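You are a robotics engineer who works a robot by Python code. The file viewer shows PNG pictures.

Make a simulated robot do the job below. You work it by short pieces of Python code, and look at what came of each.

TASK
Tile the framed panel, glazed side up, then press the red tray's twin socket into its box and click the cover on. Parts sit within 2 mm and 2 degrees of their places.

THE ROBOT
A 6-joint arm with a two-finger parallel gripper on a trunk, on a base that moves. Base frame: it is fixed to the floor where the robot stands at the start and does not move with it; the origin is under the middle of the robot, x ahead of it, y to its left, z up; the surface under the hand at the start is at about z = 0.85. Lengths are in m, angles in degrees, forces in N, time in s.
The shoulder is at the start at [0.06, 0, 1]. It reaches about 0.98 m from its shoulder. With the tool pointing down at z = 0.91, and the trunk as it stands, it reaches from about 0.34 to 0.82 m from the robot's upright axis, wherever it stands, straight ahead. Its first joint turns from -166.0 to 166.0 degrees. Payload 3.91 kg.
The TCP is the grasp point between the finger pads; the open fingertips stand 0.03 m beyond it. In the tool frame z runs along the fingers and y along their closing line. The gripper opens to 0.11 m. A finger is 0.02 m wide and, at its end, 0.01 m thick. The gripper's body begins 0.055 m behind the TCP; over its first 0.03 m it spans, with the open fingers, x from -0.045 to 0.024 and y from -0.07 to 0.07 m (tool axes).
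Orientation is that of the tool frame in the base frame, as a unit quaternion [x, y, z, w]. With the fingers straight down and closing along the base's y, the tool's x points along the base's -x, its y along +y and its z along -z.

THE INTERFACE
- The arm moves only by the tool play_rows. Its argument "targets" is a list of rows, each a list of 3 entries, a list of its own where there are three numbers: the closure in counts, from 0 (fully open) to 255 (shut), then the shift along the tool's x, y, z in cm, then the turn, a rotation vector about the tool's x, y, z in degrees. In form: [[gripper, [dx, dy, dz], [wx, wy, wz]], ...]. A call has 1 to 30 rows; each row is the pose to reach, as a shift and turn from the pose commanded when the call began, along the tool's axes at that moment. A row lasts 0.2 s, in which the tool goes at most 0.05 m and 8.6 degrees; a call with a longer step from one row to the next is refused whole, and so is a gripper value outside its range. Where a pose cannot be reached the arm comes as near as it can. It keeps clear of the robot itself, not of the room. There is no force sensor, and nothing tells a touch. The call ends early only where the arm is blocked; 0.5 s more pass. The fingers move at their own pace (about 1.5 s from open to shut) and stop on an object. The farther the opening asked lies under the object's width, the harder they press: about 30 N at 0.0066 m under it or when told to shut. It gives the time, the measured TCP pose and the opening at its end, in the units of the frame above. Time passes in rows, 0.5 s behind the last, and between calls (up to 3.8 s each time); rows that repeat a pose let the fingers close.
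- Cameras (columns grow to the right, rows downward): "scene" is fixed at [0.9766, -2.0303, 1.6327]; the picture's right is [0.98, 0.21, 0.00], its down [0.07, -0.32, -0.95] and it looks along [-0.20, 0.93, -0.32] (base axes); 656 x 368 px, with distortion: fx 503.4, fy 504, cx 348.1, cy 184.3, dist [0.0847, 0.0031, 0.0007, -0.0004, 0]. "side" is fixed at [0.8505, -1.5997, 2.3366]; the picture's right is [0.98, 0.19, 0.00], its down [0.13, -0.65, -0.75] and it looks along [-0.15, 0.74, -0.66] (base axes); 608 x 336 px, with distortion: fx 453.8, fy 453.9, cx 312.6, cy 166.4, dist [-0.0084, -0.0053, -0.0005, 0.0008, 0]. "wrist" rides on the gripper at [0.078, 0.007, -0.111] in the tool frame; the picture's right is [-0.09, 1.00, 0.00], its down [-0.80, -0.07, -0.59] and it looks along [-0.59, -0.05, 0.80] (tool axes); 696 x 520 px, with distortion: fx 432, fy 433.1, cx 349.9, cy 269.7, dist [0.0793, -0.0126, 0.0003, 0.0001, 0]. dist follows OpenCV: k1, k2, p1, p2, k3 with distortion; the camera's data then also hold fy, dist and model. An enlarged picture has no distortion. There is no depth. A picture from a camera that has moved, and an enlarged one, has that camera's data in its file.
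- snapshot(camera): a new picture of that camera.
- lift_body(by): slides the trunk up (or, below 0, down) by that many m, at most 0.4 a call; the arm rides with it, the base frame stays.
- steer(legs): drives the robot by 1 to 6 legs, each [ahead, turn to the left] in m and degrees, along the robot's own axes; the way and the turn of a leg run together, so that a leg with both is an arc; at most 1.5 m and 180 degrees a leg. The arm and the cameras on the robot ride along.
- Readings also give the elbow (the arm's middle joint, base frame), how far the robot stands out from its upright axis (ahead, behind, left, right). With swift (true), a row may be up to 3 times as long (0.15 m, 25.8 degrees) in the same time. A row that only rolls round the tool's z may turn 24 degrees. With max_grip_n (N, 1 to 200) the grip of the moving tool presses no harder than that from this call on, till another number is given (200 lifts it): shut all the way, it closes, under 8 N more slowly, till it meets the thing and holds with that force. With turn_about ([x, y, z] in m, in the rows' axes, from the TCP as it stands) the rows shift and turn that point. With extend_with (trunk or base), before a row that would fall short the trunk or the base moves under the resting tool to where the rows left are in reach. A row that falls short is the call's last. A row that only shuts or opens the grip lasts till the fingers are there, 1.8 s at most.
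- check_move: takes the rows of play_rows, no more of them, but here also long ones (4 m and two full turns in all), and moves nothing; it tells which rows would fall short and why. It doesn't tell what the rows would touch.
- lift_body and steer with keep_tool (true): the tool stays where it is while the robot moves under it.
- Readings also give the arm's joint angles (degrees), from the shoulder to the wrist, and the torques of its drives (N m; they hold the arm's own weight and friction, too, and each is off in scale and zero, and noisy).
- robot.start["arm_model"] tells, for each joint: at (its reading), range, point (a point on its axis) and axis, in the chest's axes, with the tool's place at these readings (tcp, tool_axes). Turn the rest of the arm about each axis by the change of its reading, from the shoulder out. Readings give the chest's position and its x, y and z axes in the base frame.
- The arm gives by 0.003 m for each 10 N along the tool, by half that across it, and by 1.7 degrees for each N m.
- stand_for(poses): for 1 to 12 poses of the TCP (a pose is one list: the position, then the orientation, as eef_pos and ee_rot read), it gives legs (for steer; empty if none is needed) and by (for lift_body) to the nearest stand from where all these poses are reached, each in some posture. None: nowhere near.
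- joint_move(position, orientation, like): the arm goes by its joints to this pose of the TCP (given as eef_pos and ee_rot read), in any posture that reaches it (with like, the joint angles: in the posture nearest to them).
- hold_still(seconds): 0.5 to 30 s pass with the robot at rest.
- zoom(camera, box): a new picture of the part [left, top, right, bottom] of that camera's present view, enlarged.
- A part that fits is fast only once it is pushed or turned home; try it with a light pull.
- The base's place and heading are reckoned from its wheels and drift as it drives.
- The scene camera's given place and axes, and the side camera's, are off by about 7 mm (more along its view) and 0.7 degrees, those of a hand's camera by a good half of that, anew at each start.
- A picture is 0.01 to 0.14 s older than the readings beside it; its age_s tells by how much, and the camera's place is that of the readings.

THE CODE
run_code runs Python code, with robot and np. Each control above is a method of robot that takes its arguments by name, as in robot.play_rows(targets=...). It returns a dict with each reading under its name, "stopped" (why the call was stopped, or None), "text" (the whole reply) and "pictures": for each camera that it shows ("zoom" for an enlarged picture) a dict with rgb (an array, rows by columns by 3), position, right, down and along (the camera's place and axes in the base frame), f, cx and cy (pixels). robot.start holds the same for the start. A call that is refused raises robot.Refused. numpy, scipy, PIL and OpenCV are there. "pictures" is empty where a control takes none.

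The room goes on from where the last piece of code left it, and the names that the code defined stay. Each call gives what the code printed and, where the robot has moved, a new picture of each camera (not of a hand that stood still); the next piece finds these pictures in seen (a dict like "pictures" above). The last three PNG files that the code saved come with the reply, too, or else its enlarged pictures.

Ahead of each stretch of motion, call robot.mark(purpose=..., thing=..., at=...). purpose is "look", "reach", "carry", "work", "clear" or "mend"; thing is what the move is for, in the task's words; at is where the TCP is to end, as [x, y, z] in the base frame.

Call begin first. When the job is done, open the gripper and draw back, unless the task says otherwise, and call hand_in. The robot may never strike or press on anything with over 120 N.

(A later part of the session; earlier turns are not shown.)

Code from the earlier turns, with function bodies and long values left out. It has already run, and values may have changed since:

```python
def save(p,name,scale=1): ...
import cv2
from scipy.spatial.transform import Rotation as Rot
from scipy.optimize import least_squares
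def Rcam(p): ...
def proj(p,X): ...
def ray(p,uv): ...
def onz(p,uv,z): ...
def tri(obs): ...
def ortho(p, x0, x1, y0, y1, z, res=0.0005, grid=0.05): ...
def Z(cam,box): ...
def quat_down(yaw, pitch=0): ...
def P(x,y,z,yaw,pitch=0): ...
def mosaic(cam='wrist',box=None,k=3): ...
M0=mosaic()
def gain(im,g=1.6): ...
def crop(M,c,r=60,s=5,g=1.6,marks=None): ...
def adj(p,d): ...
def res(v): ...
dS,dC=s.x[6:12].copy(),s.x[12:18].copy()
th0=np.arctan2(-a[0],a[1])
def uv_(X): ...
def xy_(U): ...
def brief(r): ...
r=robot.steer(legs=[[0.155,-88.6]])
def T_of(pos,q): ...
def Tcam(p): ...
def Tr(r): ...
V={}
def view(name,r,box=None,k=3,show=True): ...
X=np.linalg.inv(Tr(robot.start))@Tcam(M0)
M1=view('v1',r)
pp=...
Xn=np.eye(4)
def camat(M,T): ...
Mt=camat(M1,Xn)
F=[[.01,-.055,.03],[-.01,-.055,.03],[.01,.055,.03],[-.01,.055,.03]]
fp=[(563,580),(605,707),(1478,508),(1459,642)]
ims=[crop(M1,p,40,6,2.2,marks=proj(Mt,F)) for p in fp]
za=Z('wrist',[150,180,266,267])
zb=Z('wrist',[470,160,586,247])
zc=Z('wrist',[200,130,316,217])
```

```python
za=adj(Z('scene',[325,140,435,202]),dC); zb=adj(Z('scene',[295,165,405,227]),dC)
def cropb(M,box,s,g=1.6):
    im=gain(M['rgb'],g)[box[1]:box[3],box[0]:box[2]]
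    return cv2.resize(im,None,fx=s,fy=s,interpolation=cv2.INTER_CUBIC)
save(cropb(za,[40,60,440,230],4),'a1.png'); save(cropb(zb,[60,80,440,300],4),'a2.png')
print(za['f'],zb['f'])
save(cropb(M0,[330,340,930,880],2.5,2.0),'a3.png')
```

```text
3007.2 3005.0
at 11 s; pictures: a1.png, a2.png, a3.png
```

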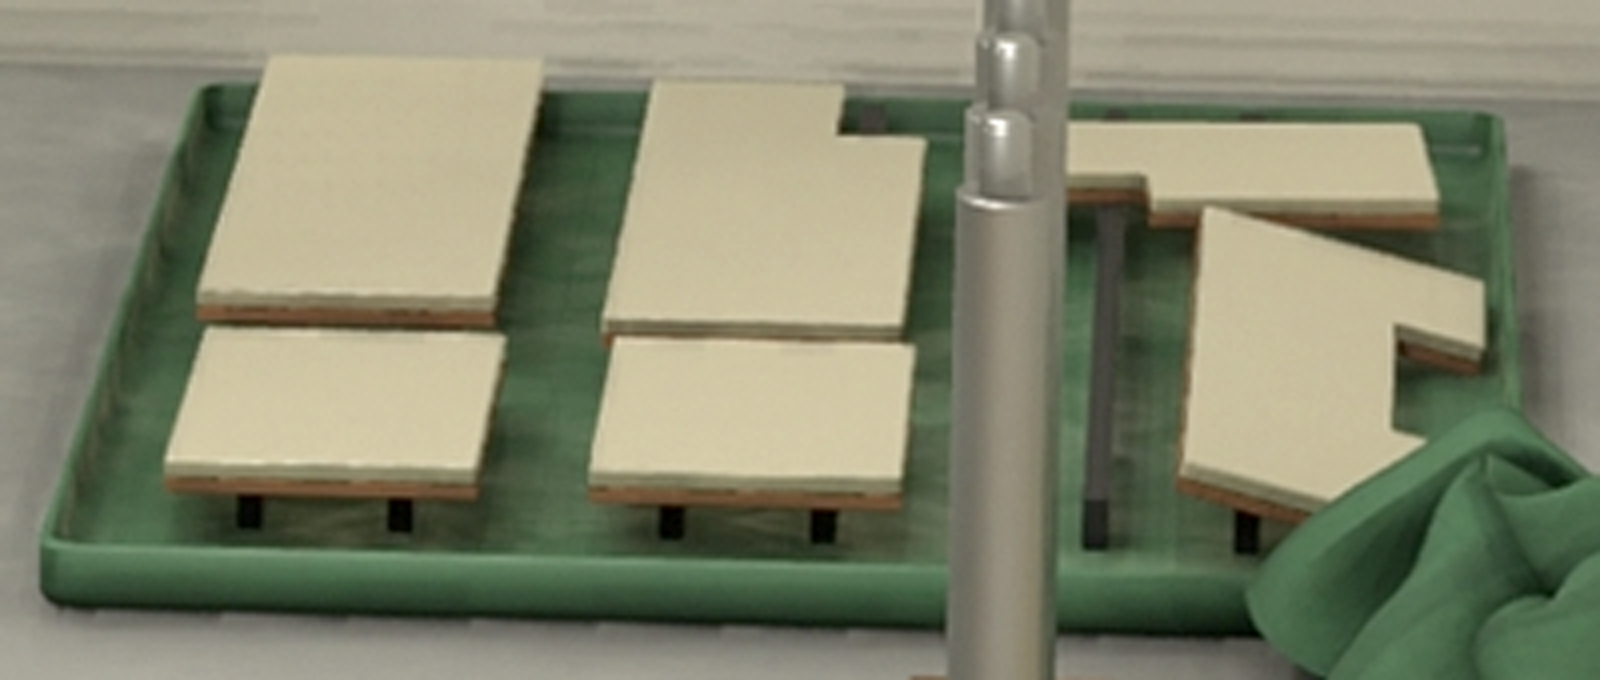

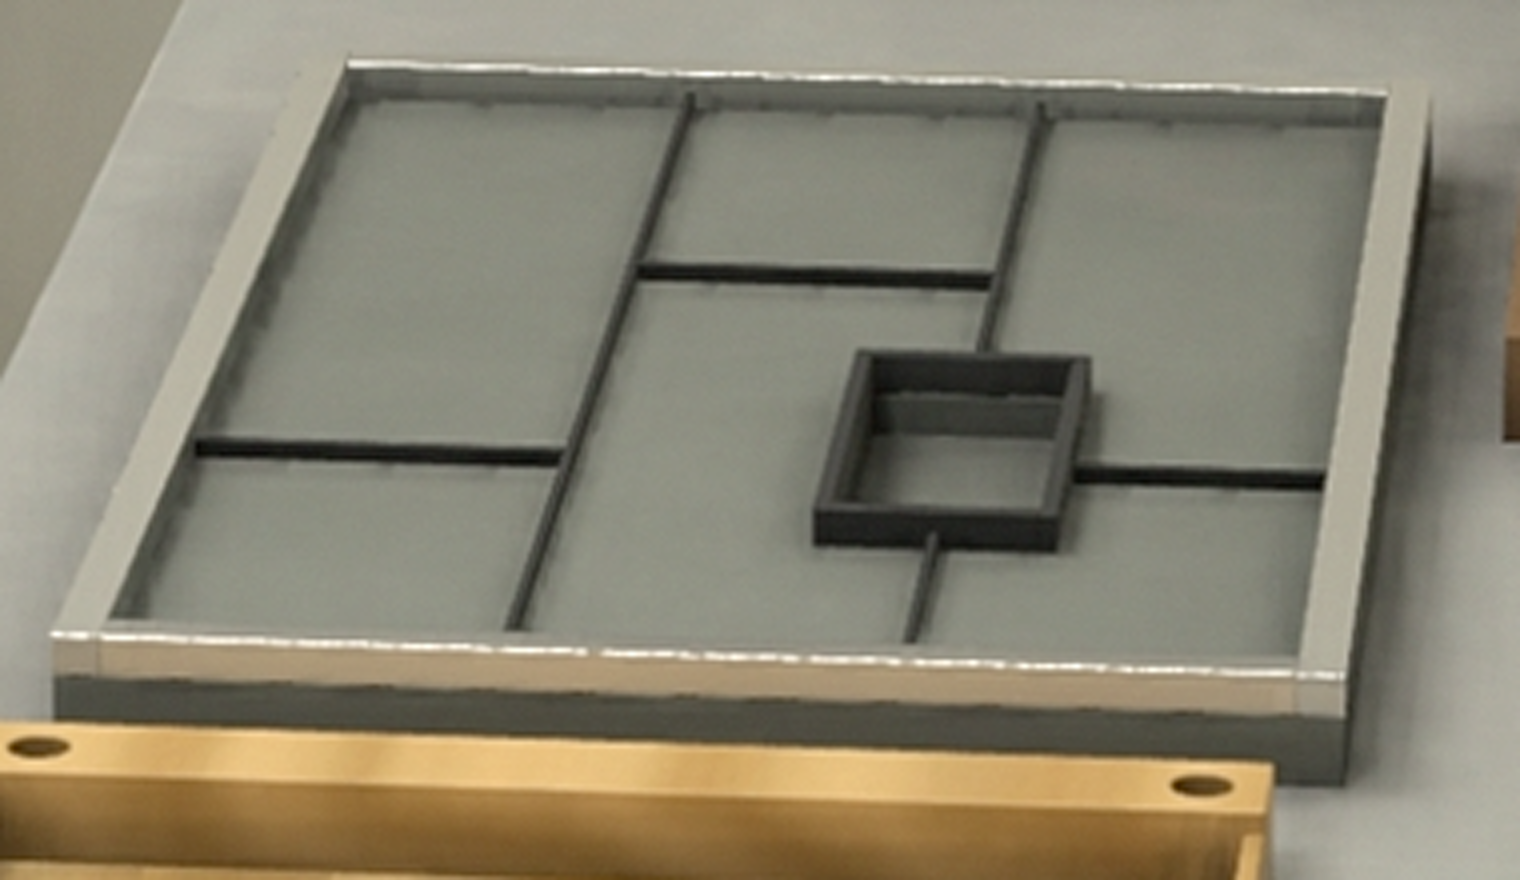

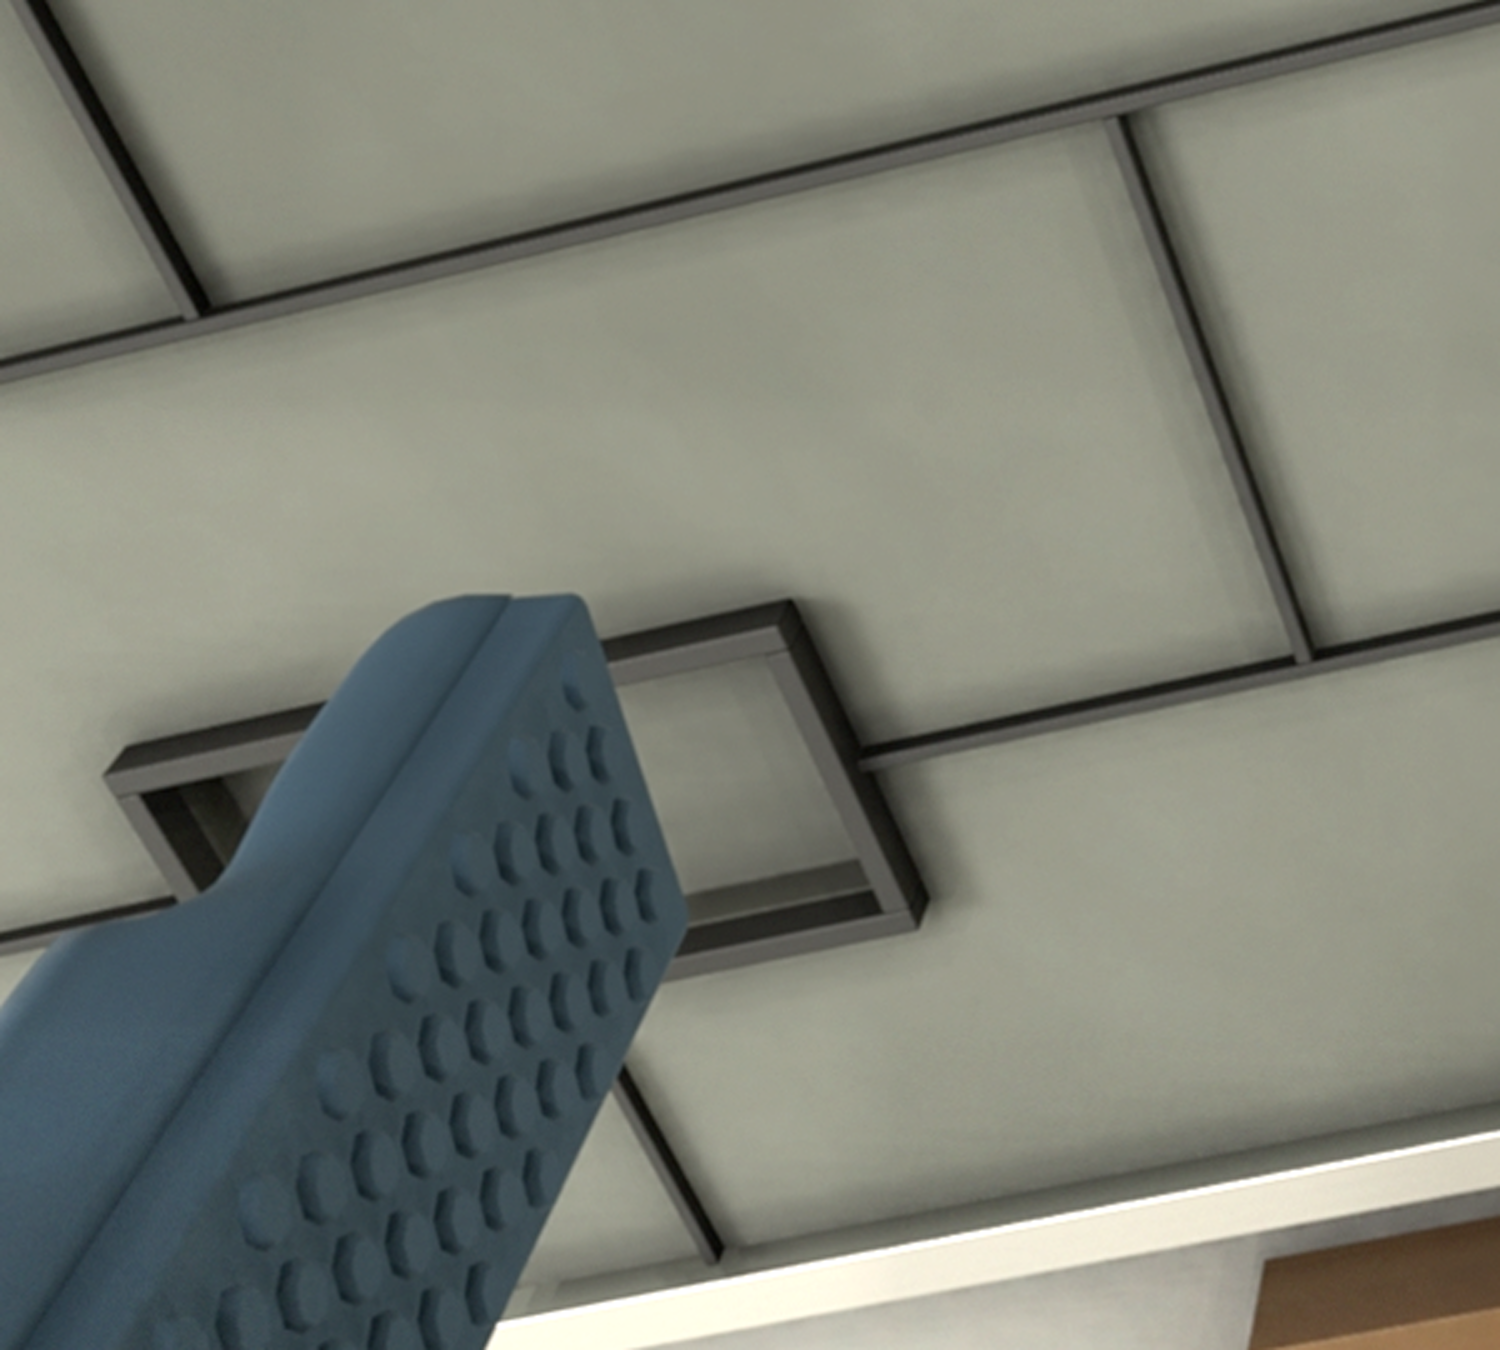

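```python
from scipy.ndimage import map_coordinates, gaussian_filter1d
def gray(M):
    if 'g' not in M: M['g']=M['rgb'].astype(np.float32).mean(2)
    return M['g']
def prof(M,A,B,n,rng=0.008,step=0.00005,ns=40):
    # mean profile across the segment A-B (base frame), along unit vector n
    s=np.arange(-rng,rng,step); t=np.linspace(0,1,ns)
    Pn=(np.array(A)[None,None]*(1-t)[:,None,None]+np.array(B)[None,None]*t[:,None,None])+s[None,:,None]*np.array(n)[None,None]
    uv=proj(M,Pn.reshape(-1,3)); I=map_coordinates(gray(M),[uv[:,1],uv[:,0]],order=1).reshape(ns,-1)
    return s,I.mean(0)
def edges(s,I,thr=0.25):
    g=gaussian_filter1d(I,2,order=1); a=np.abs(g); out=[]
    for i in range(3,len(s)-3):
        if a[i]>=a[i-1] and a[i]>a[i+1] and a[i]>thr: out.append((round(s[i]*1000,2),round(float(g[i]),1)))
    return out
U=xy_([1,0,0]); W_=xy_([0,1,0])
for nm,u,z,vs in (('near frame',0.345,0.870,[(0.02,0.04),(0.12,0.14)]),('rib1',0.416,0.865,[(-0.09,-0.07),(0.03,0.05),(0.17,0.19)]),('rib2',0.488,0.865,[(-0.10,-0.08),(0.06,0.08),(0.17,0.19)]),('far frame',0.561,0.870,[(0.01,0.03),(0.17,0.19)])):
    for v0,v1 in vs:
        s_,I=prof(M0,xy_([u,v0,z]),xy_([u,v1,z]),U,rng=0.013); print(nm,v0,[(round(u*1000+a,2),g) for a,g in edges(s_,I,0.6)])
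for nm,v,z,us in (('right frame',-0.117,0.870,[(0.43,0.44),(0.47,0.48)]),('x1',-0.006,0.865,[(0.36,0.37),(0.39,0.40)]),('x2',0.106,0.865,[(0.43,0.44),(0.47,0.48)]),('left frame',0.214,0.870,[(0.36,0.37),(0.45,0.46),(0.53,0.54)])):
    for u0,u1 in us:
        s_,I=prof(M0,xy_([u0,v,z]),xy_([u1,v,z]),W_,rng=0.013); print(nm,u0,[(round(v*1000+a,2),g) for a,g in edges(s_,I,0.6)])
print('tiles')
for nm,u,v0 in (('A',0.428,0.58),('A',0.428,0.72),('A',0.498,0.58),('A',0.498,0.72),('D',0.5243,0.56),('D',0.5945,0.56)):
    s_,I=prof(M1,xy_([u,v0,.871]),xy_([u,v0+.02,.871]),U,rng=0.006); print(nm,v0,[(round(u*1000+a,2),g) for a,g in edges(s_,I,0.6)])
for nm,v,u0 in (('A',0.5557,0.435),('A',0.7767,0.435),('B',0.413,0.44),('B',0.522,0.44),('D',0.5396,0.535),('D',0.760,0.535)):
    s_,I=prof(M1,xy_([u0,v,.871]),xy_([u0+.015,v,.871]),W_,rng=0.006); print(nm,u0,[(round(v*1000+a,2),g) for a,g in edges(s_,I,0.6)])
```

```text
near frame 0.02 [(np.float64(335.5), -3.5), (np.float64(336.3), 1.9), (np.float64(337.0), 12.5), (np.float64(345.65), -12.6), (np.float64(346.9), 0.8)]
near frame 0.12 [(np.float64(335.85), -3.1), (np.float64(336.65), 1.9), (np.float64(337.3), 13.4), (np.float64(337.9), -0.6), (np.float64(346.0), -12.8), (np.float64(347.25), 0.7), (np.float64(348.1), 0.6)]
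rib1 -0.09 [(np.float64(415.65), -3.0), (np.float64(416.65), 2.3), (np.float64(418.6), 1.6)]
rib1 0.03 [(np.float64(416.1), -2.8), (np.float64(417.1), 2.2), (np.float64(419.0), 1.6)]
rib1 0.17 [(np.float64(416.65), -2.9), (np.float64(417.6), 2.5), (np.float64(419.6), 1.6)]
rib2 -0.1 [(np.float64(487.9), -2.9), (np.float64(489.5), 2.1), (np.float64(491.45), 2.0)]
rib2 0.06 [(np.float64(488.6), -2.7), (np.float64(490.2), 1.9), (np.float64(492.15), 1.8)]
rib2 0.17 [(np.float64(489.05), -2.6), (np.float64(490.6), 2.0), (np.float64(492.6), 1.7)]
far frame 0.01 [(np.float64(557.0), -0.6), (np.float64(562.15), 6.7), (np.float64(563.1), -2.9), (np.float64(571.2), -2.2)]
far frame 0.17 [(np.float64(557.75), -0.6), (np.float64(562.8), 6.3), (np.float64(563.7), -3.4), (np.float64(572.0), -3.5)]
right frame 0.43 [(np.float64(-128.25), 5.2), (np.float64(-119.4), -6.4)]
right frame 0.47 [(np.float64(-128.35), 4.1), (np.float64(-119.5), -5.9)]
x1 0.36 [(np.float64(-10.0), -1.0), (np.float64(-8.2), -2.5), (np.float64(-6.0), 1.7)]
x1 0.39 [(np.float64(-10.0), -1.3), (np.float64(-8.25), -2.4), (np.float64(-6.05), 1.6)]
x2 0.43 [(np.float64(101.95), -1.3), (np.float64(103.7), -2.0), (np.float64(104.8), 1.6)]
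x2 0.47 [(np.float64(101.85), -1.6), (np.float64(103.65), -1.8), (np.float64(104.65), 1.6)]
left frame 0.36 [(np.float64(214.25), 10.4), (np.float64(214.85), -2.5), (np.float64(223.15), -6.3), (np.float64(223.95), 0.9), (np.float64(225.9), 0.7)]
left frame 0.45 [(np.float64(213.95), 6.2), (np.float64(222.95), -5.9), (np.float64(223.75), 0.8)]
left frame 0.53 [(np.float64(213.65), 4.3), (np.float64(222.7), -4.7)]
tiles
A 0.58 [(np.float64(425.25), 1.2), (np.float64(426.75), 2.3), (np.float64(428.05), 2.3)]
A 0.72 [(np.float64(425.2), 1.2), (np.float64(426.7), 2.3), (np.float64(428.0), 2.8)]
A 0.58 [(np.float64(498.15), -4.4)]
A 0.72 [(np.float64(498.1), -4.2)]
D 0.56 [(np.float64(519.85), 1.3), (np.float64(522.35), 1.5), (np.float64(525.1), 2.9), (np.float64(526.05), -1.5)]
D 0.56 [(np.float64(594.65), -3.2)]
A 0.435 [(np.float64(555.25), 6.7)]
A 0.435 [(np.float64(776.9), -5.6), (np.float64(777.8), 0.7), (np.float64(778.7), 1.2)]
B 0.44 [(np.float64(412.5), 6.2)]
B 0.44 [(np.float64(521.4), -2.8), (np.float64(522.65), -1.7), (np.float64(523.9), -1.0)]
D 0.535 [(np.float64(538.65), 6.4)]
D 0.535 [(np.float64(760.3), -5.0)]
at 11 s; pictures: none, as the robot has not moved
```

```python
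from scipy.spatial.transform import Slerp
from scipy.interpolate import BSpline
R0=np.diag([-1.,1,-1])
def pose(u,v,z,yaw,rx=0,ry=0):
    T=np.eye(4); T[:3,:3]=Rot.from_euler('z',th0+np.radians(yaw)).as_matrix()@R0@Rot.from_rotvec([rx,ry,0],degrees=True).as_matrix(); T[:3,3]=xy_([u,v,z]); return T
def unpose(T):
    R=Rot.from_euler('z',-th0).as_matrix()@T[:3,:3]
    z=R[:,2]; ax=np.cross([0,0,-1.],z); tilt=Rot.from_rotvec(ax/ max(np.linalg.norm(ax),1e-12)*np.arcsin(min(1,np.linalg.norm(ax))))
    Rf=tilt.inv().as_matrix()@R; yaw=np.degrees(np.arctan2(-Rf[1,0],-Rf[0,0]))
    rv=Rot.from_matrix(Rf.T@R).as_rotvec(degrees=True)
    return np.r_[uv_(T[:3,3]),yaw,rv[0],rv[1]]
def counts(w): return int(np.clip(round(255*(1-w/0.11)),0,255))
ST={'cmd':Tr(r),'g':0}; LOG=[]
def rows_of(Ts,gs):
    inv=np.linalg.inv(ST['cmd']); out=[]
    for T,g in zip(Ts,gs):
        D=inv@T; out.append([int(g),[round(float(x)*100,4) for x in D[:3,3]],[round(float(x),4) for x in Rot.from_matrix(D[:3,:3]).as_rotvec(degrees=True)]])
    return out
def path(T1,via=(),vmax=0.04,wmax=8.0,f=(0,1),nmin=2,ease=2.0,T0=None,yawvia=None):
    T0=ST['cmd'] if T0 is None else T0
    C=np.array([T0[:3,3]]+[xy_(p) for p in via]+[T1[:3,3]]); k=min(2,len(C)-1)
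    kn=np.r_[[0]*k,np.linspace(0,1,len(C)-k+1),[1]*k]; Pp=BSpline(kn,C,k)(np.linspace(0,1,801))
    ds=np.linalg.norm(np.diff(Pp,axis=0),axis=1); L=ds.sum()
    fr=np.r_[0,np.cumsum(ds)]/L if L>1e-6 else np.linspace(0,1,801)
    a=np.clip((fr-f[0])/(f[1]-f[0]),0,1); a=0.5*a+0.5*(3*a*a-2*a**3) if f!=(0,1) else a
    p0,p1=unpose(T0),unpose(T1)
    if yawvia is not None: p1[3]=yawvia
    ang=p0[3:][None]*(1-a[:,None])+p1[3:][None]*a[:,None]
    dth=np.linalg.norm(np.diff(ang,axis=0),axis=1)
    c=np.r_[0,np.cumsum(np.maximum(np.maximum(ds/vmax,dth/wmax),1e-9))]
    n=max(nmin,int(np.ceil(c[-1]+ease)))
    while True:
        tt=(np.arange(n)+.5); w=np.minimum(1,np.minimum(tt,n-tt)/max(ease,1e-6)); w=w/w.sum()*c[-1]
        if w.max()<=1.0001: break
        n+=1
    ci=np.cumsum(w); Ts=[]
    for x in ci:
        T=pose(0,0,0,*[np.interp(x,c,ang[:,j]) for j in range(3)]); T[:3,3]=[np.interp(x,c,Pp[:,j]) for j in range(3)]; Ts.append(T)
    Ts[-1]=T1.copy(); return Ts
def play(Ts,gs=None,**kw):
    global r
    if gs is None: gs=ST['g']
    if np.isscalar(gs): gs=[gs]*len(Ts)
    for i in range(0,len(Ts),30):
        r=robot.play_rows(targets=rows_of(Ts[i:i+30],gs[i:i+30]),**kw)
        ST['cmd']=Ts[i:i+30][-1].copy(); ST['g']=gs[i:i+30][-1]
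        LOG.append((ST['cmd'].copy(),{k:v for k,v in r.items() if k!='pictures'}))
        if r['stopped']: print('STOPPED',r['text']); ST['cmd']=Tr(r); break
    print('cmd ',unpose(ST['cmd'])); print('read',unpose(Tr(r)),'w',r['grip_width'],'t',r['t']); print('q',r['joint angles'],'tau',r['joint torques'],'chest',r['chest position'])
    return r
def chk(Ts): 
    print(len(Ts),robot.check_move(targets=rows_of(Ts[:30],[ST['g']]*30))['text'])
def mark(p,thing,T): robot.mark(purpose=p,thing=thing,at=[round(float(x),4) for x in T[:3,3]])
print(unpose(ST['cmd']))
# the commanded pose was level at the start; keep that
p_=unpose(ST['cmd']); ST['cmd']=pose(*p_[:3],p_[3])
T=pose(0.562,0.467,0.931,-91)
Ts=path(T,via=[(0.54,0.485,1.02)],f=(0,0.9)); chk(Ts)
```

```text
[0.3667 0.6239 1.1115 1.9607 0.2176 0.1352]
15 every row is in reach
at 11 s; pictures: scene, wrist, side
```

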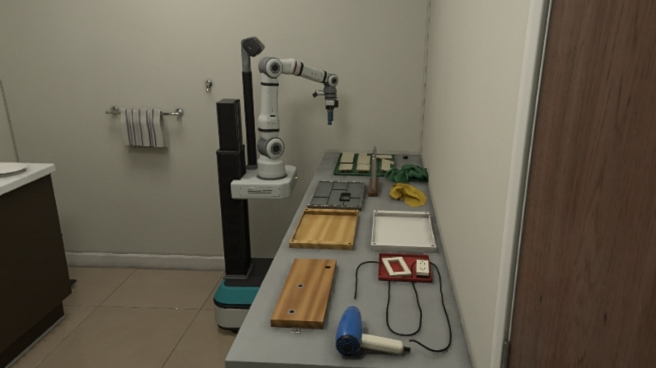

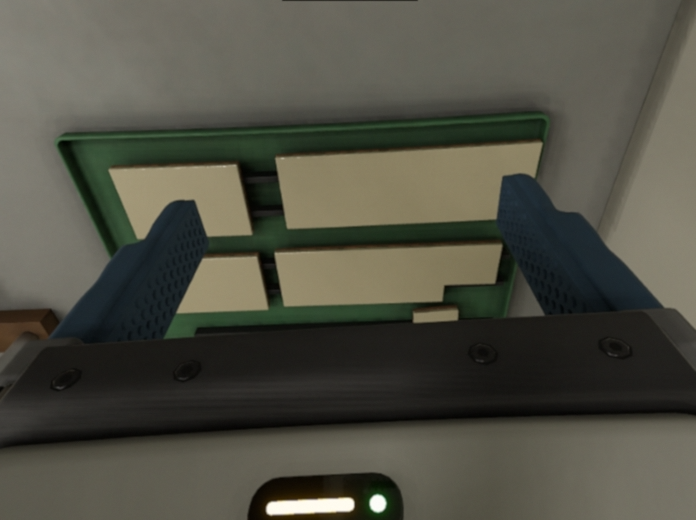

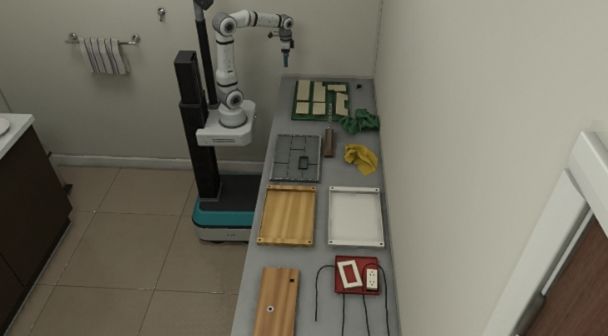

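```python
mark('reach','plain half tile',T)
play(Ts,counts(0.088))
def view(name,box=None,k=3,show=True,g=1.4):
    M=mosaic('wrist',box,k); M['r']={k_:r[k_] for k_ in r if k_ not in('pictures','text')}; M['cmd']=ST['cmd'].copy(); V[name]=M
    if show: save(gain(M['rgb'],g)[:,:1990],name+'.png')
    X=np.linalg.inv(Tr(r))@Tcam(M); Y=np.linalg.inv(M['cmd'])@Tcam(M)
    print(name,'cam in tool',X[:3,3],Rot.from_matrix(X[:3,:3]).as_rotvec(degrees=True),'tool by cam',unpose(Tcam(M)@np.linalg.inv(Xn)))
    return M
M2=view('v2')
```

```text
cmd  [  0.562   0.467   0.931 -91.      0.      0.   ]
read [  0.5625   0.4649   0.9307 -91.2139  -0.0861   0.0757] w 0.088 t 14.8
q [-8.8, 22.9, 0.0, 108.9, 0.0, 48.2, 101.9] tau [-0.77, -14.25, 0.26, -6.04, -0.12, -0.13, -0.09] chest [-0.0378, 0.3706, 1.0002]
v2 cam in tool [ 0.0785  0.0068 -0.1135] [-27.6296 -30.3532  91.4544] tool by cam [  0.5622   0.4651   0.9334 -91.173   -0.0035  -0.0992]
at 15 s; pictures: scene, wrist, side, v2.png
```

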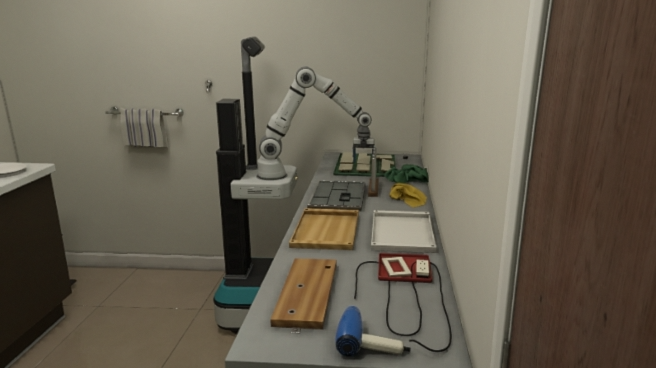

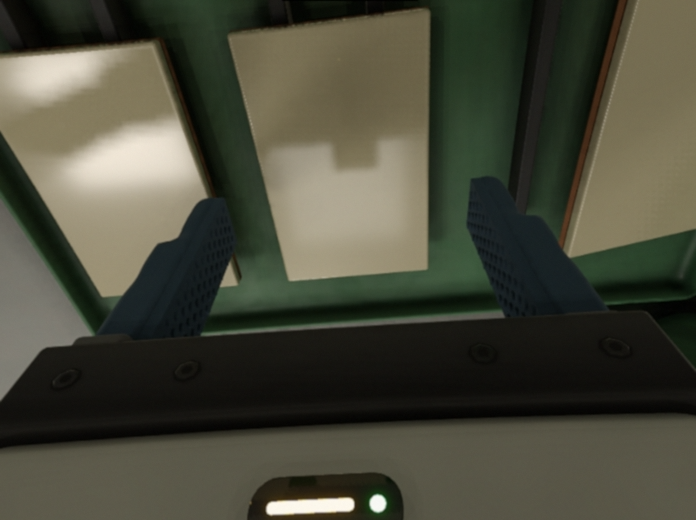

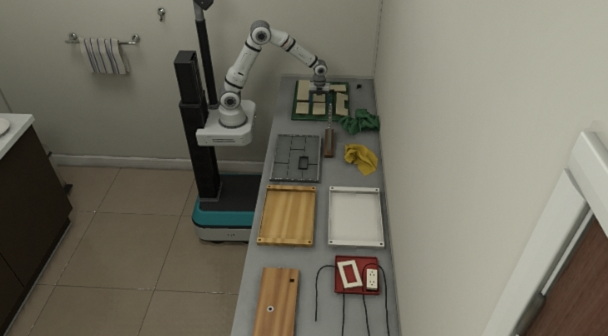

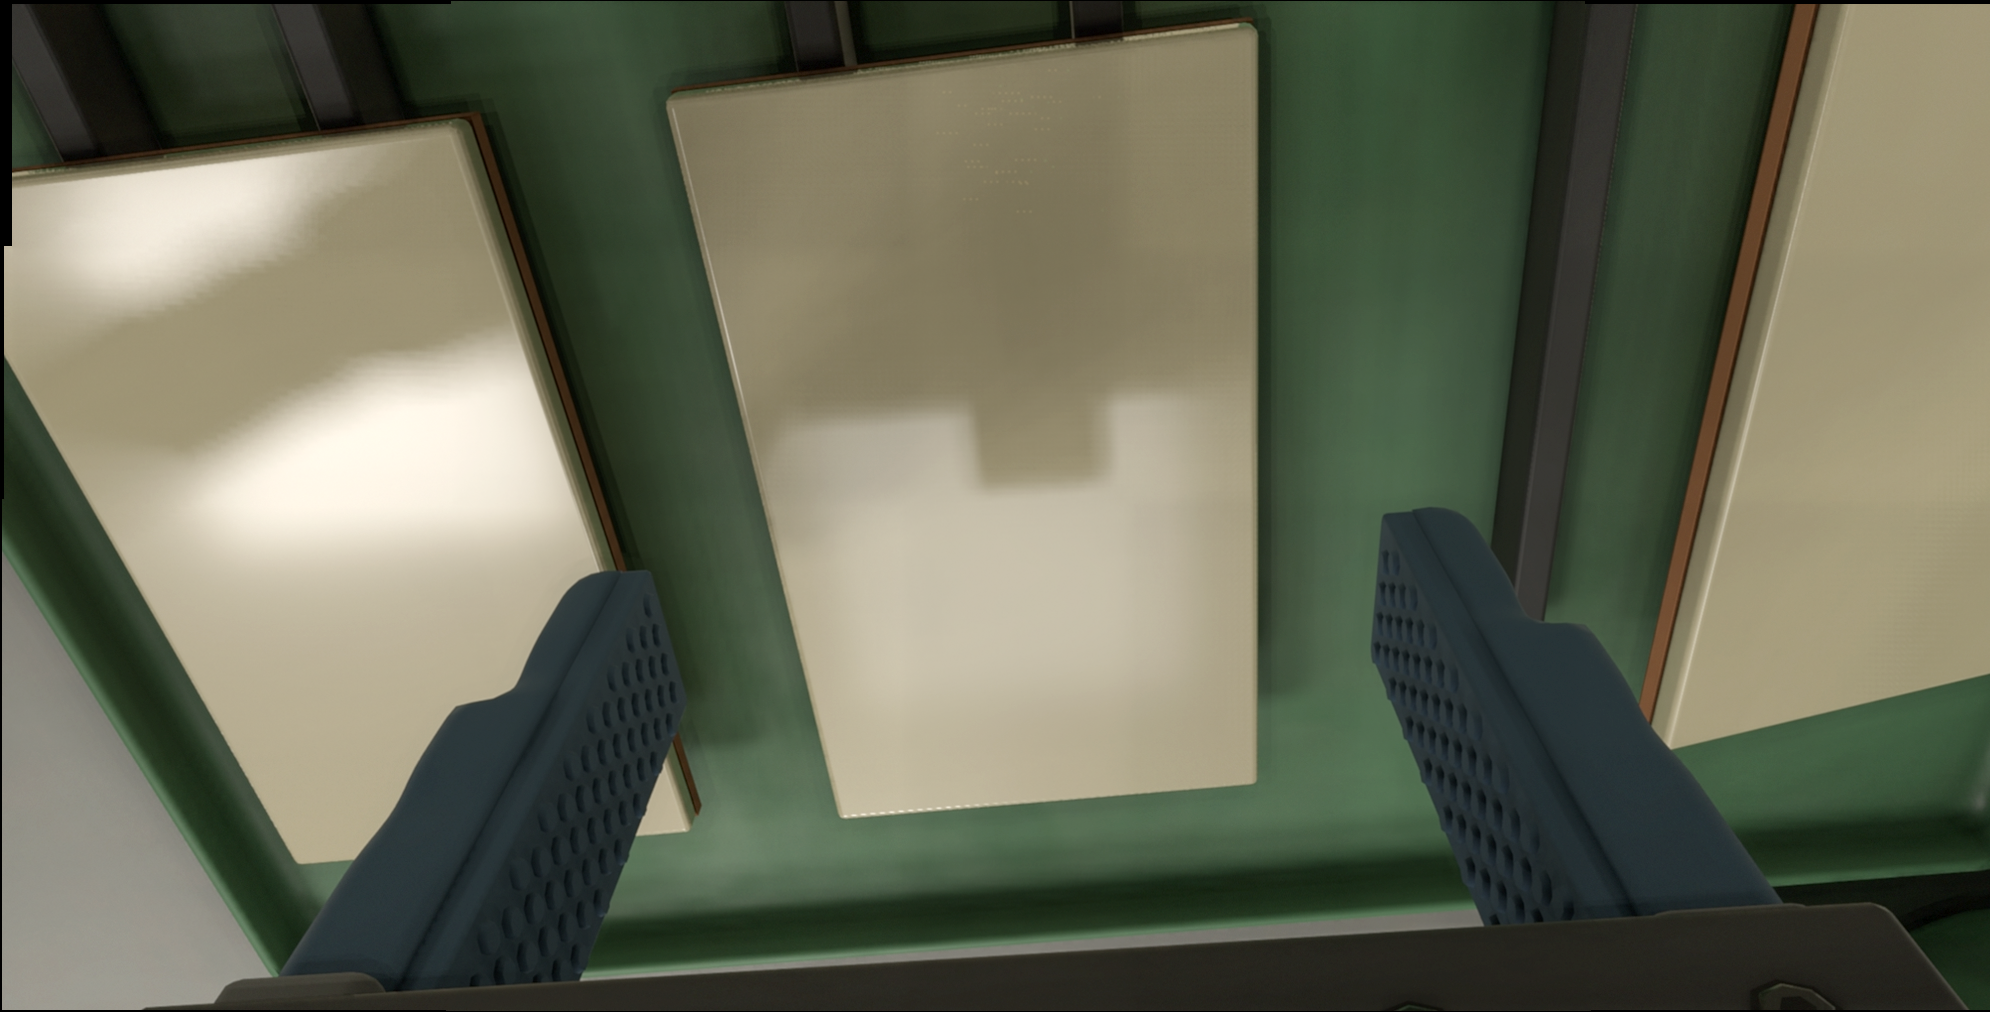

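```python
za=Z('wrist',[110,20,226,107]); zb=Z('wrist',[190,220,306,307])
save(np.hstack([gain(za['rgb'],1.6),gain(zb['rgb'],1.6)]),'a1.png',1.3)
zc=adj(Z('scene',[310,108,420,178]),dC); im=cropb(zc,[180,0,480,373],3,1.7); save(im,'a2.png'); print(zc['f'])
zd=adj(Z('side',[270,60,371,116]),dS); save(cropb(zd,[150,0,480,333],3,1.7),'a3.png')
```

```text
2692.8
at 15 s; pictures: a1.png, a2.png, a3.png
```

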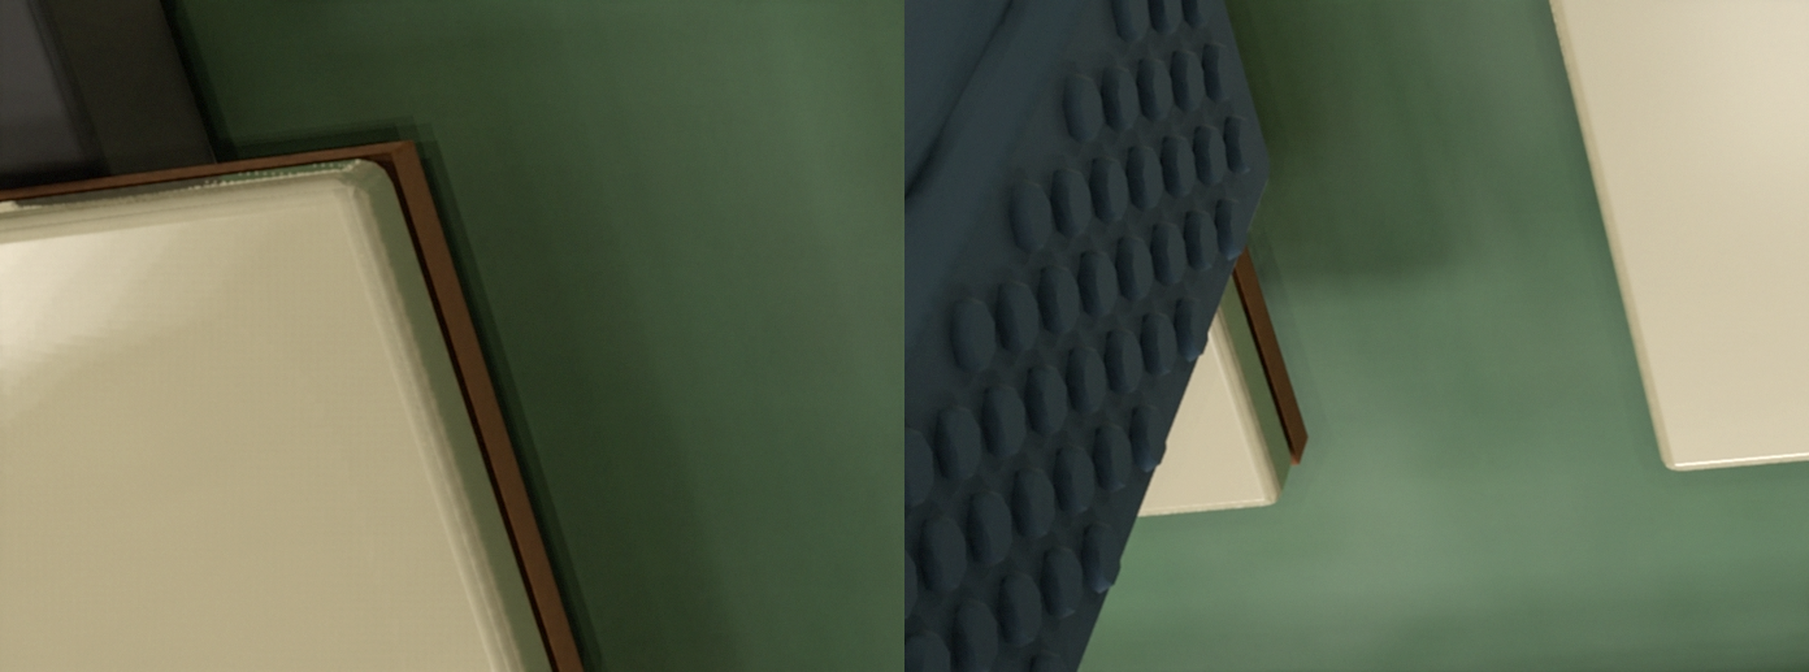

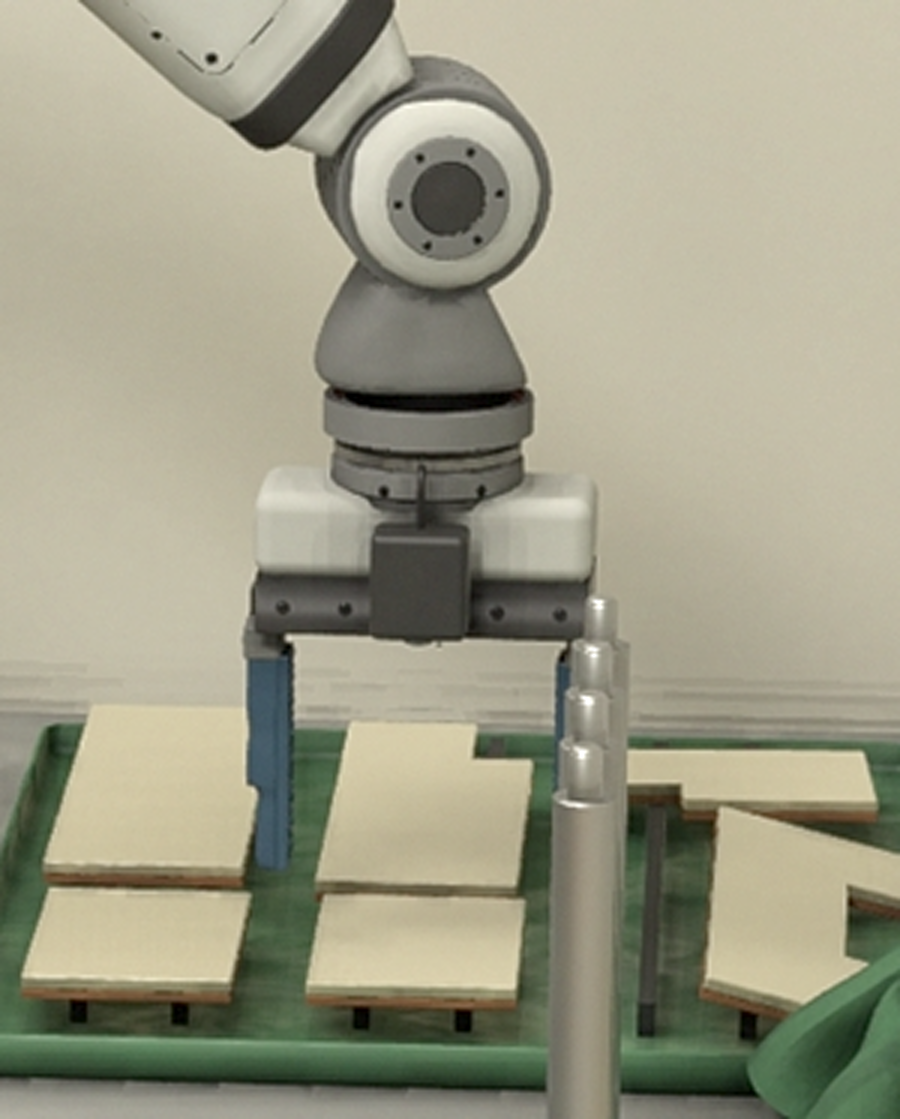

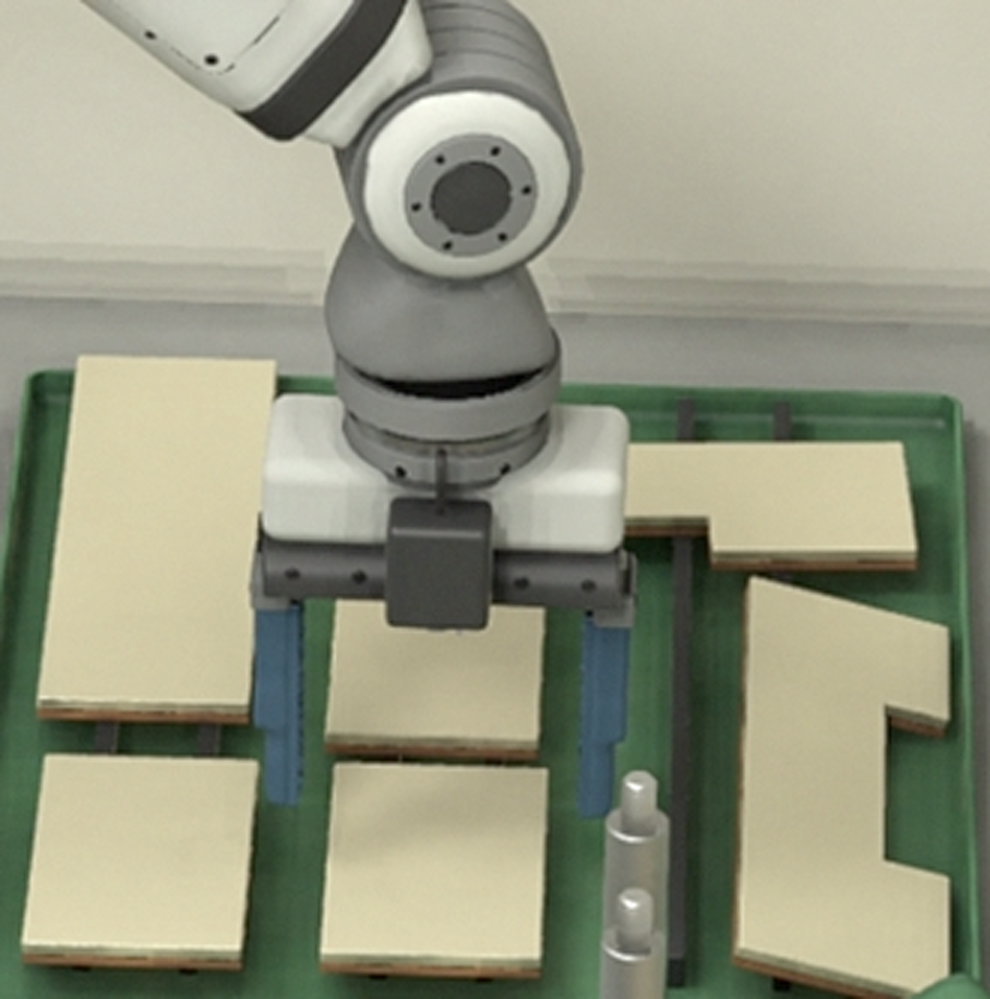

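```python
DM=dict(W=.070,L=.2212,H=.109,t=.007,rho=.001,e1=-.047,e2=.050,de=.022,nD=.0515,dD=.022,nF=.042,dF=.022,
        pitch=.073,rw=.002,rh=.003,Pa=.1083,Pb=.1667,xb=.056,fh=.008,bh=.007,ba0=.0135,ba1=.0595,bb0=-.095,bb1=-.004,bw=.004,fr=.0007)
def poly(n,D):
    w=D['W']/2; l=(D['L'] if n in 'ADE' else D['H'])/2
    if n in 'ABC': return [(-w,-l),(w,-l),(w,l),(-w,l)]
    if n=='E': return [(-w,-l),(w,-l),(w,D['e1']),(w-D['de'],D['e1']),(w-D['de'],D['e2']),(w,D['e2']),(w,l),(-w,l)]
    if n=='D': return [(-w+D['dD'],-l),(w,-l),(w,l),(-w,l),(-w,-l+D['nD']),(-w+D['dD'],-l+D['nD'])]
    if n=='F': return [(-w,-l),(w,-l),(w,l),(-w+D['dF'],l),(-w+D['dF'],l-D['nF']),(-w,l-D['nF'])]
def sides(P):
    out=[]
    for i in range(len(P)):
        a=np.array(P[i]);b=np.array(P[(i+1)%len(P)]);e=(b-a)/np.linalg.norm(b-a); out.append((a,b,np.array([e[1],-e[0]])))
    return out
def model(n,D):
    # key -> (A,B,outward,rho,when,feature,sign); when: 1 side faces camera, -1 faces away, 0 always
    E={}
    def add(key,a,b,nn,z,rho,when,feat,sg):
        E[key]=(np.r_[a-nn*rho,z-rho],np.r_[b-nn*rho,z-rho],np.r_[nn,0],rho,when,feat,sg)
    if n in EXTRA: return EXTRA[n](D,add,E)
    if n!='P':
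        for i,(a,b,nn) in enumerate(sides(poly(n,D))):
            add((i,'t'),a,b,nn,0,D['rho'],-1,'r',-1); add((i,'b'),a,b,nn,-D['t'],0,1,'rg',-1)
        return E
    p=D['pitch']/2;h=D['rw']/2;Pa,Pb,xb=D['Pa'],D['Pb'],D['xb']
    def block(name,a0,a1,b0,b1,z,idx):
        for i,(a,b,nn) in enumerate(sides([(a0,b0),(a1,b0),(a1,b1),(a0,b1)])):
            if i in idx:
                add((name,i,'t'),a,b,nn,z,0,-1,'g',1); add((name,i,'b'),a,b,nn,0,0,1,'g',1); add((name,i,'f'),a,b,nn,z,0,1,'g',-1)
    block('r1',-p-h,-p+h,-Pb,Pb,D['rh'],(1,3)); block('r2a',p-h,p+h,-Pb,D['bb0'],D['rh'],(1,3)); block('r2b',p-h,p+h,D['bb1'],Pb,D['rh'],(1,3))
    block('x1',-Pa,-p-h,-xb-h,-xb+h,D['rh'],(0,2)); block('x2',-p+h,p-h,xb-h,xb+h,D['rh'],(0,2)); block('x3',D['ba1'],Pa,-xb-h,-xb+h,D['rh'],(0,2))
    block('box',D['ba0'],D['ba1'],D['bb0'],D['bb1'],D['bh'],(0,1,2,3))
    for i,(a,b,nn) in enumerate(sides([(-Pa,-Pb),(Pa,-Pb),(Pa,Pb),(-Pa,Pb)])):
        add(('fr',i,'t'),a,b,-nn,D['fh'],D['fr'],-1,'g',-1)
    return E
EXTRA={}
def feats(M):
    if 'F' not in M:
        I=cv2.GaussianBlur(M['rgb'].astype(np.float32),(0,0),0.6)
        M['F']={'r':I[...,0],'rg':(I[...,0]-I[...,1])*2.5,'g':I.mean(2)}
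        fing=((I[...,2]>I[...,0]+6)&(I[...,2]>I[...,1]-1)&(I[...,2]>1.22*I[...,0])).astype(np.uint8)
        fing=cv2.morphologyEx(fing,cv2.MORPH_OPEN,np.ones((5,5),np.uint8))
        bad=cv2.dilate(fing,np.ones((9,9),np.uint8))>0
        yy,xx=np.mgrid[:I.shape[0],:I.shape[1]]; xn=(xx-M['cx'])/M['f']; yn=(yy-M['cy'])/M['f']
        if not M.get('fixed'): bad|=yn>(0.1215-0.0600*xn)
        else: bad[:]=False
        if 'valid' in M: bad|=cv2.dilate((~M['valid']).astype(np.uint8),np.ones((7,7),np.uint8))>0
        M['bad']=bad
    return M['F']
def ptc(M,Xc): return np.stack([M['f']*Xc[...,0]/Xc[...,2]+M['cx'],M['f']*Xc[...,1]/Xc[...,2]+M['cy']],-1)
def tf(T,X): return np.asarray(X)@T[:3,:3].T+T[:3,3]
def sil(e,Tco):
    # silhouette line of an edge in the camera frame, and the outward direction there
    A,B=tf(Tco,e[0]),tf(Tco,e[1]); n=np.cross(A,B-A); n/=np.linalg.norm(n)
    o=Tco[:3,:3]@e[2]; n=n*np.sign(n@o)
    return A+n*e[3],B+n*e[3],n,(-A)@o>0
def detect(M,n,Tco,R=8,D=None,mask=None,skip=(),only=None,ming=1.2):
    D=D or DM; F=feats(M); bad=M['bad'] if mask is None else (M['bad']|mask); Hh,Ww=bad.shape; obs=[]
    for key,e in model(n,D).items():
        if key in skip or key[0] in skip or key[:2] in skip or (only is not None and not only(key)): continue
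        A,B,nn,facing=sil(e,Tco)
        if (e[4]==1 and not facing) or (e[4]==-1 and facing): continue
        Ln=np.linalg.norm(B-A); m=min(0.003,Ln*0.15)
        t=np.arange(m,Ln-m,0.0005)/Ln; X=A[None]+(B-A)[None]*t[:,None]; X=X[X[:,2]>0.02]
        if len(X)<4: continue
        p=ptc(M,X); dv=p[-1]-p[0]; dv/=np.linalg.norm(dv); nv=np.array([dv[1],-dv[0]])
        if (ptc(M,X[len(X)//2]+nn*1e-4)-p[len(X)//2])@nv<0: nv=-nv
        s=np.arange(-R-2,R+2.01,0.25); Q=p[:,None]+s[None,:,None]*nv
        ok=(Q[...,0].min(1)>3)&(Q[...,0].max(1)<Ww-4)&(Q[...,1].min(1)>3)&(Q[...,1].max(1)<Hh-4)
        Q=Q[ok];p=p[ok]
        if len(p)<6: continue
        ok=~bad[Q[...,1].round().astype(int),Q[...,0].round().astype(int)].any(1); Q=Q[ok];p=p[ok]
        if len(p)<6: continue
        I=sum(map_coordinates(F[e[5]],[Q[...,1]+k*dv[1],Q[...,0]+k*dv[0]],order=1) for k in(-1.5,0,1.5))/3
        g=gaussian_filter1d(I,3,axis=1,order=1)*4
        g=g*e[6] if e[6] else np.abs(g)
        gw=g*np.exp(-0.5*(s/(R*0.9))**2); gw[:,:8]=-1e9; gw[:,-8:]=-1e9
        j=gw.argmax(1); ii=np.arange(len(j))
        for _ in range(4): j=np.clip(j+(g[ii,j+1]>g[ii,j])-(g[ii,j-1]>g[ii,j]).astype(int),2,len(s)-3)
        a,b,c=g[ii,j-1],g[ii,j],g[ii,j+1]; off=s[j]+0.25*np.clip(0.5*(a-c)/np.minimum(a-2*b+c,-1e-9),-1,1)
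        good=(b>ming)&(np.abs(off)<R)
        if good.sum()<6: continue
        x=(p-p[0])@dv; xs,os_=x[good],off[good]; best=None; rs=np.random.RandomState(0)
        for _ in range(60):
            i1,i2=rs.choice(len(xs),2,replace=False)
            if abs(xs[i1]-xs[i2])<5: continue
            k=(os_[i2]-os_[i1])/(xs[i2]-xs[i1]); inl=np.abs(os_-os_[i1]-k*(xs-xs[i1]))<0.5
            if best is None or inl.sum()>best.sum(): best=inl
        if best is None or best.sum()<max(6,0.4*len(p)): continue
        co=np.polyfit(xs[best],os_[best],1); xe=np.percentile(xs[best],[8,92])
        P2=p[0]+xe[:,None]*dv+np.polyval(co,xe)[:,None]*nv
        d=np.c_[(P2[:,0]-M['cx'])/M['f'],(P2[:,1]-M['cy'])/M['f'],[1,1]]
        obs.append(dict(key=key,d=d/np.linalg.norm(d,axis=1,keepdims=True),px=P2,n=int(best.sum()),g=float(np.median(b[good][best]))))
    return obs
def eres(obs,E,Tco):
    if not obs: return np.zeros(0)
    A=tf(Tco,np.array([E[o['key']][0] for o in obs])); B=tf(Tco,np.array([E[o['key']][1] for o in obs]))
    O=np.array([E[o['key']][2] for o in obs])@Tco[:3,:3].T; rho=np.array([E[o['key']][3] for o in obs])
    e=B-A; d=np.array([o['d'] for o in obs]); n=np.cross(d,e[:,None]); n/=np.linalg.norm(n,axis=2,keepdims=True)
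    n*=np.sign((n*O[:,None]).sum(2))[...,None]
    return (-(A[:,None]*n).sum(2)-rho[:,None]).ravel()   # >0: seen farther out than the model
def wts(obs): return np.repeat([min(1,np.sqrt(o['n']/40)) for o in obs],2)
def dT(v):
    T=np.eye(4); T[:3,3]=v[:3]; T[:3,:3]=Rot.from_rotvec(v[3:6]).as_matrix(); return T
def opose(u,v,z,yaw,ra=0,rb=0):
    T=np.eye(4); T[:3,:3]=Rot.from_euler('z',th0+np.radians(yaw)).as_matrix()@Rot.from_rotvec([ra,rb,0],degrees=True).as_matrix(); T[:3,3]=xy_([u,v,z]); return T
def unopose(T):
    S=T.copy(); S[:3,:3]=T[:3,:3]@R0; p=unpose(S); p[4]*=-1; return p
def fit(M,n,Tco,Rs=(25,10,5,3),sig=(.01,.01,.003,.5,.5,3),D=None,verbose=True,**kw):
    D=D or DM; E=model(n,D); T0=Tco.copy(); sg=np.array(sig,float); sg[3:]=np.radians(sg[3:]); x=np.zeros(6)
    for R in Rs:
        obs=detect(M,n,T0@dT(x),R,D,**kw); w=wts(obs); sc=max(0.00008,R*0.00002)
        s=least_squares(lambda x:np.r_[eres(obs,E,T0@dT(x))*w/sc,x/sg],x,loss='soft_l1',x_scale=sg); x=s.x
    T=T0@dT(x); rr=eres(obs,E,T).reshape(-1,2)*1000
    if verbose: print(n,'fit:',' '.join('%s[%d]%+.2f/%+.2f'%(''.join(map(str,o['key'])),o['n'],*q) for o,q in zip(obs,rr)))
    return T,obs
def overlay(M,items,name=None,g=1.4,box=None,s=1):
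    im=gain(M['rgb'],g).copy()
    if box is not None: im=im[box[1]:box[3],box[0]:box[2]]; off=np.array(box[:2])
    else: im=im[:,:1990]; off=np.zeros(2)
    im=np.ascontiguousarray(cv2.resize(im,None,fx=s,fy=s,interpolation=cv2.INTER_CUBIC))
    c=lambda p:tuple(int(round(v)) for v in ((p-off+.5)*s-.5)*16)
    for n,Tco,obs in items:
        for key,e in model(n,DM).items():
            A,B,nn,facing=sil(e,Tco)
            if (e[4]==1 and not facing) or (e[4]==-1 and facing): continue
            k=max(3,int(np.linalg.norm(B-A)/0.003))
            X=A[None]+(B-A)[None]*np.linspace(0,1,k)[:,None]
            for p in ptc(M,X[X[:,2]>0.02]):
                if np.abs(p).max()<5000: cv2.circle(im,c(p),20,(255,0,0),-1,cv2.LINE_AA,4)
        for o in obs or []:
            for p in o['px']: cv2.circle(im,c(p),64,(0,255,255),1,cv2.LINE_AA,4)
    if name: save(im,name)
    return im
inv=np.linalg.inv
OB={'A':opose(.463,.666,.871,0),'B':opose(.468,.467,.871,-.4),'C':opose(.562,.467,.871,-1),'D':opose(.560,.6495,.871,180-.4)}
OBS={}
for vn,ns in (('v1','ABCD'),('v2','BC')):
    M=V[vn]; it=[]
    for n in ns:
        T,o=fit(M,n,inv(Tcam(M))@OB[n],sig=(.01,.01,.003,.3,.3,3)); OBS[vn,n]=o; it.append((n,T,o)); print(vn,n,unopose(Tcam(M)@T))
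    overlay(M,it,vn+'f.png')
```

```text
A fit: 0t[129]+0.04/-0.08 1t[381]+0.03/+0.06 2t[54]-0.07/+0.03 3b[431]+0.03/+0.06
v1 A [ 0.4623  0.666   0.8726  0.0583  0.0671 -0.62  ]
B fit: 0t[129]+0.01/-0.02 1t[78]+0.00/+0.01 2b[128]-0.01/+0.01 3b[207]+0.01/+0.00
v1 B [ 0.4663  0.4683  0.874  -0.12    0.0854 -0.0293]
C fit: 1t[190]+0.00/+0.01 2b[129]+0.00/-0.00 3b[97]+0.00/+0.01
v1 C [ 0.56    0.4683  0.8748 -0.1803  0.0449 -0.087 ]
D fit: 0t[85]-0.18/+0.05 1b[431]+0.10/+0.04 2t[129]+0.06/-0.10 3t[328]+0.03/-0.01 4t[33]-0.02/+0.04 5t[92]+0.06/+0.04
v1 D [  0.5591   0.6492   0.8727 179.6649  -0.2048   0.6678]
B fit: 0t[27]-0.07/+0.01 1b[139]+0.02/+0.02 2b[115]+0.03/-0.06 3t[168]+0.02/+0.03
v2 B [ 0.4657  0.4679  0.8737 -0.2801  0.1325  0.1923]
C fit: 0t[128]+0.02/+0.03 1t[206]-0.10/+0.01 2b[125]+0.03/+0.01 3t[206]+0.01/-0.10
v2 C [ 0.5602  0.4676  0.8734 -0.1826 -0.0905 -0.1018]
at 15 s; pictures: v1f.png, v2f.png
```

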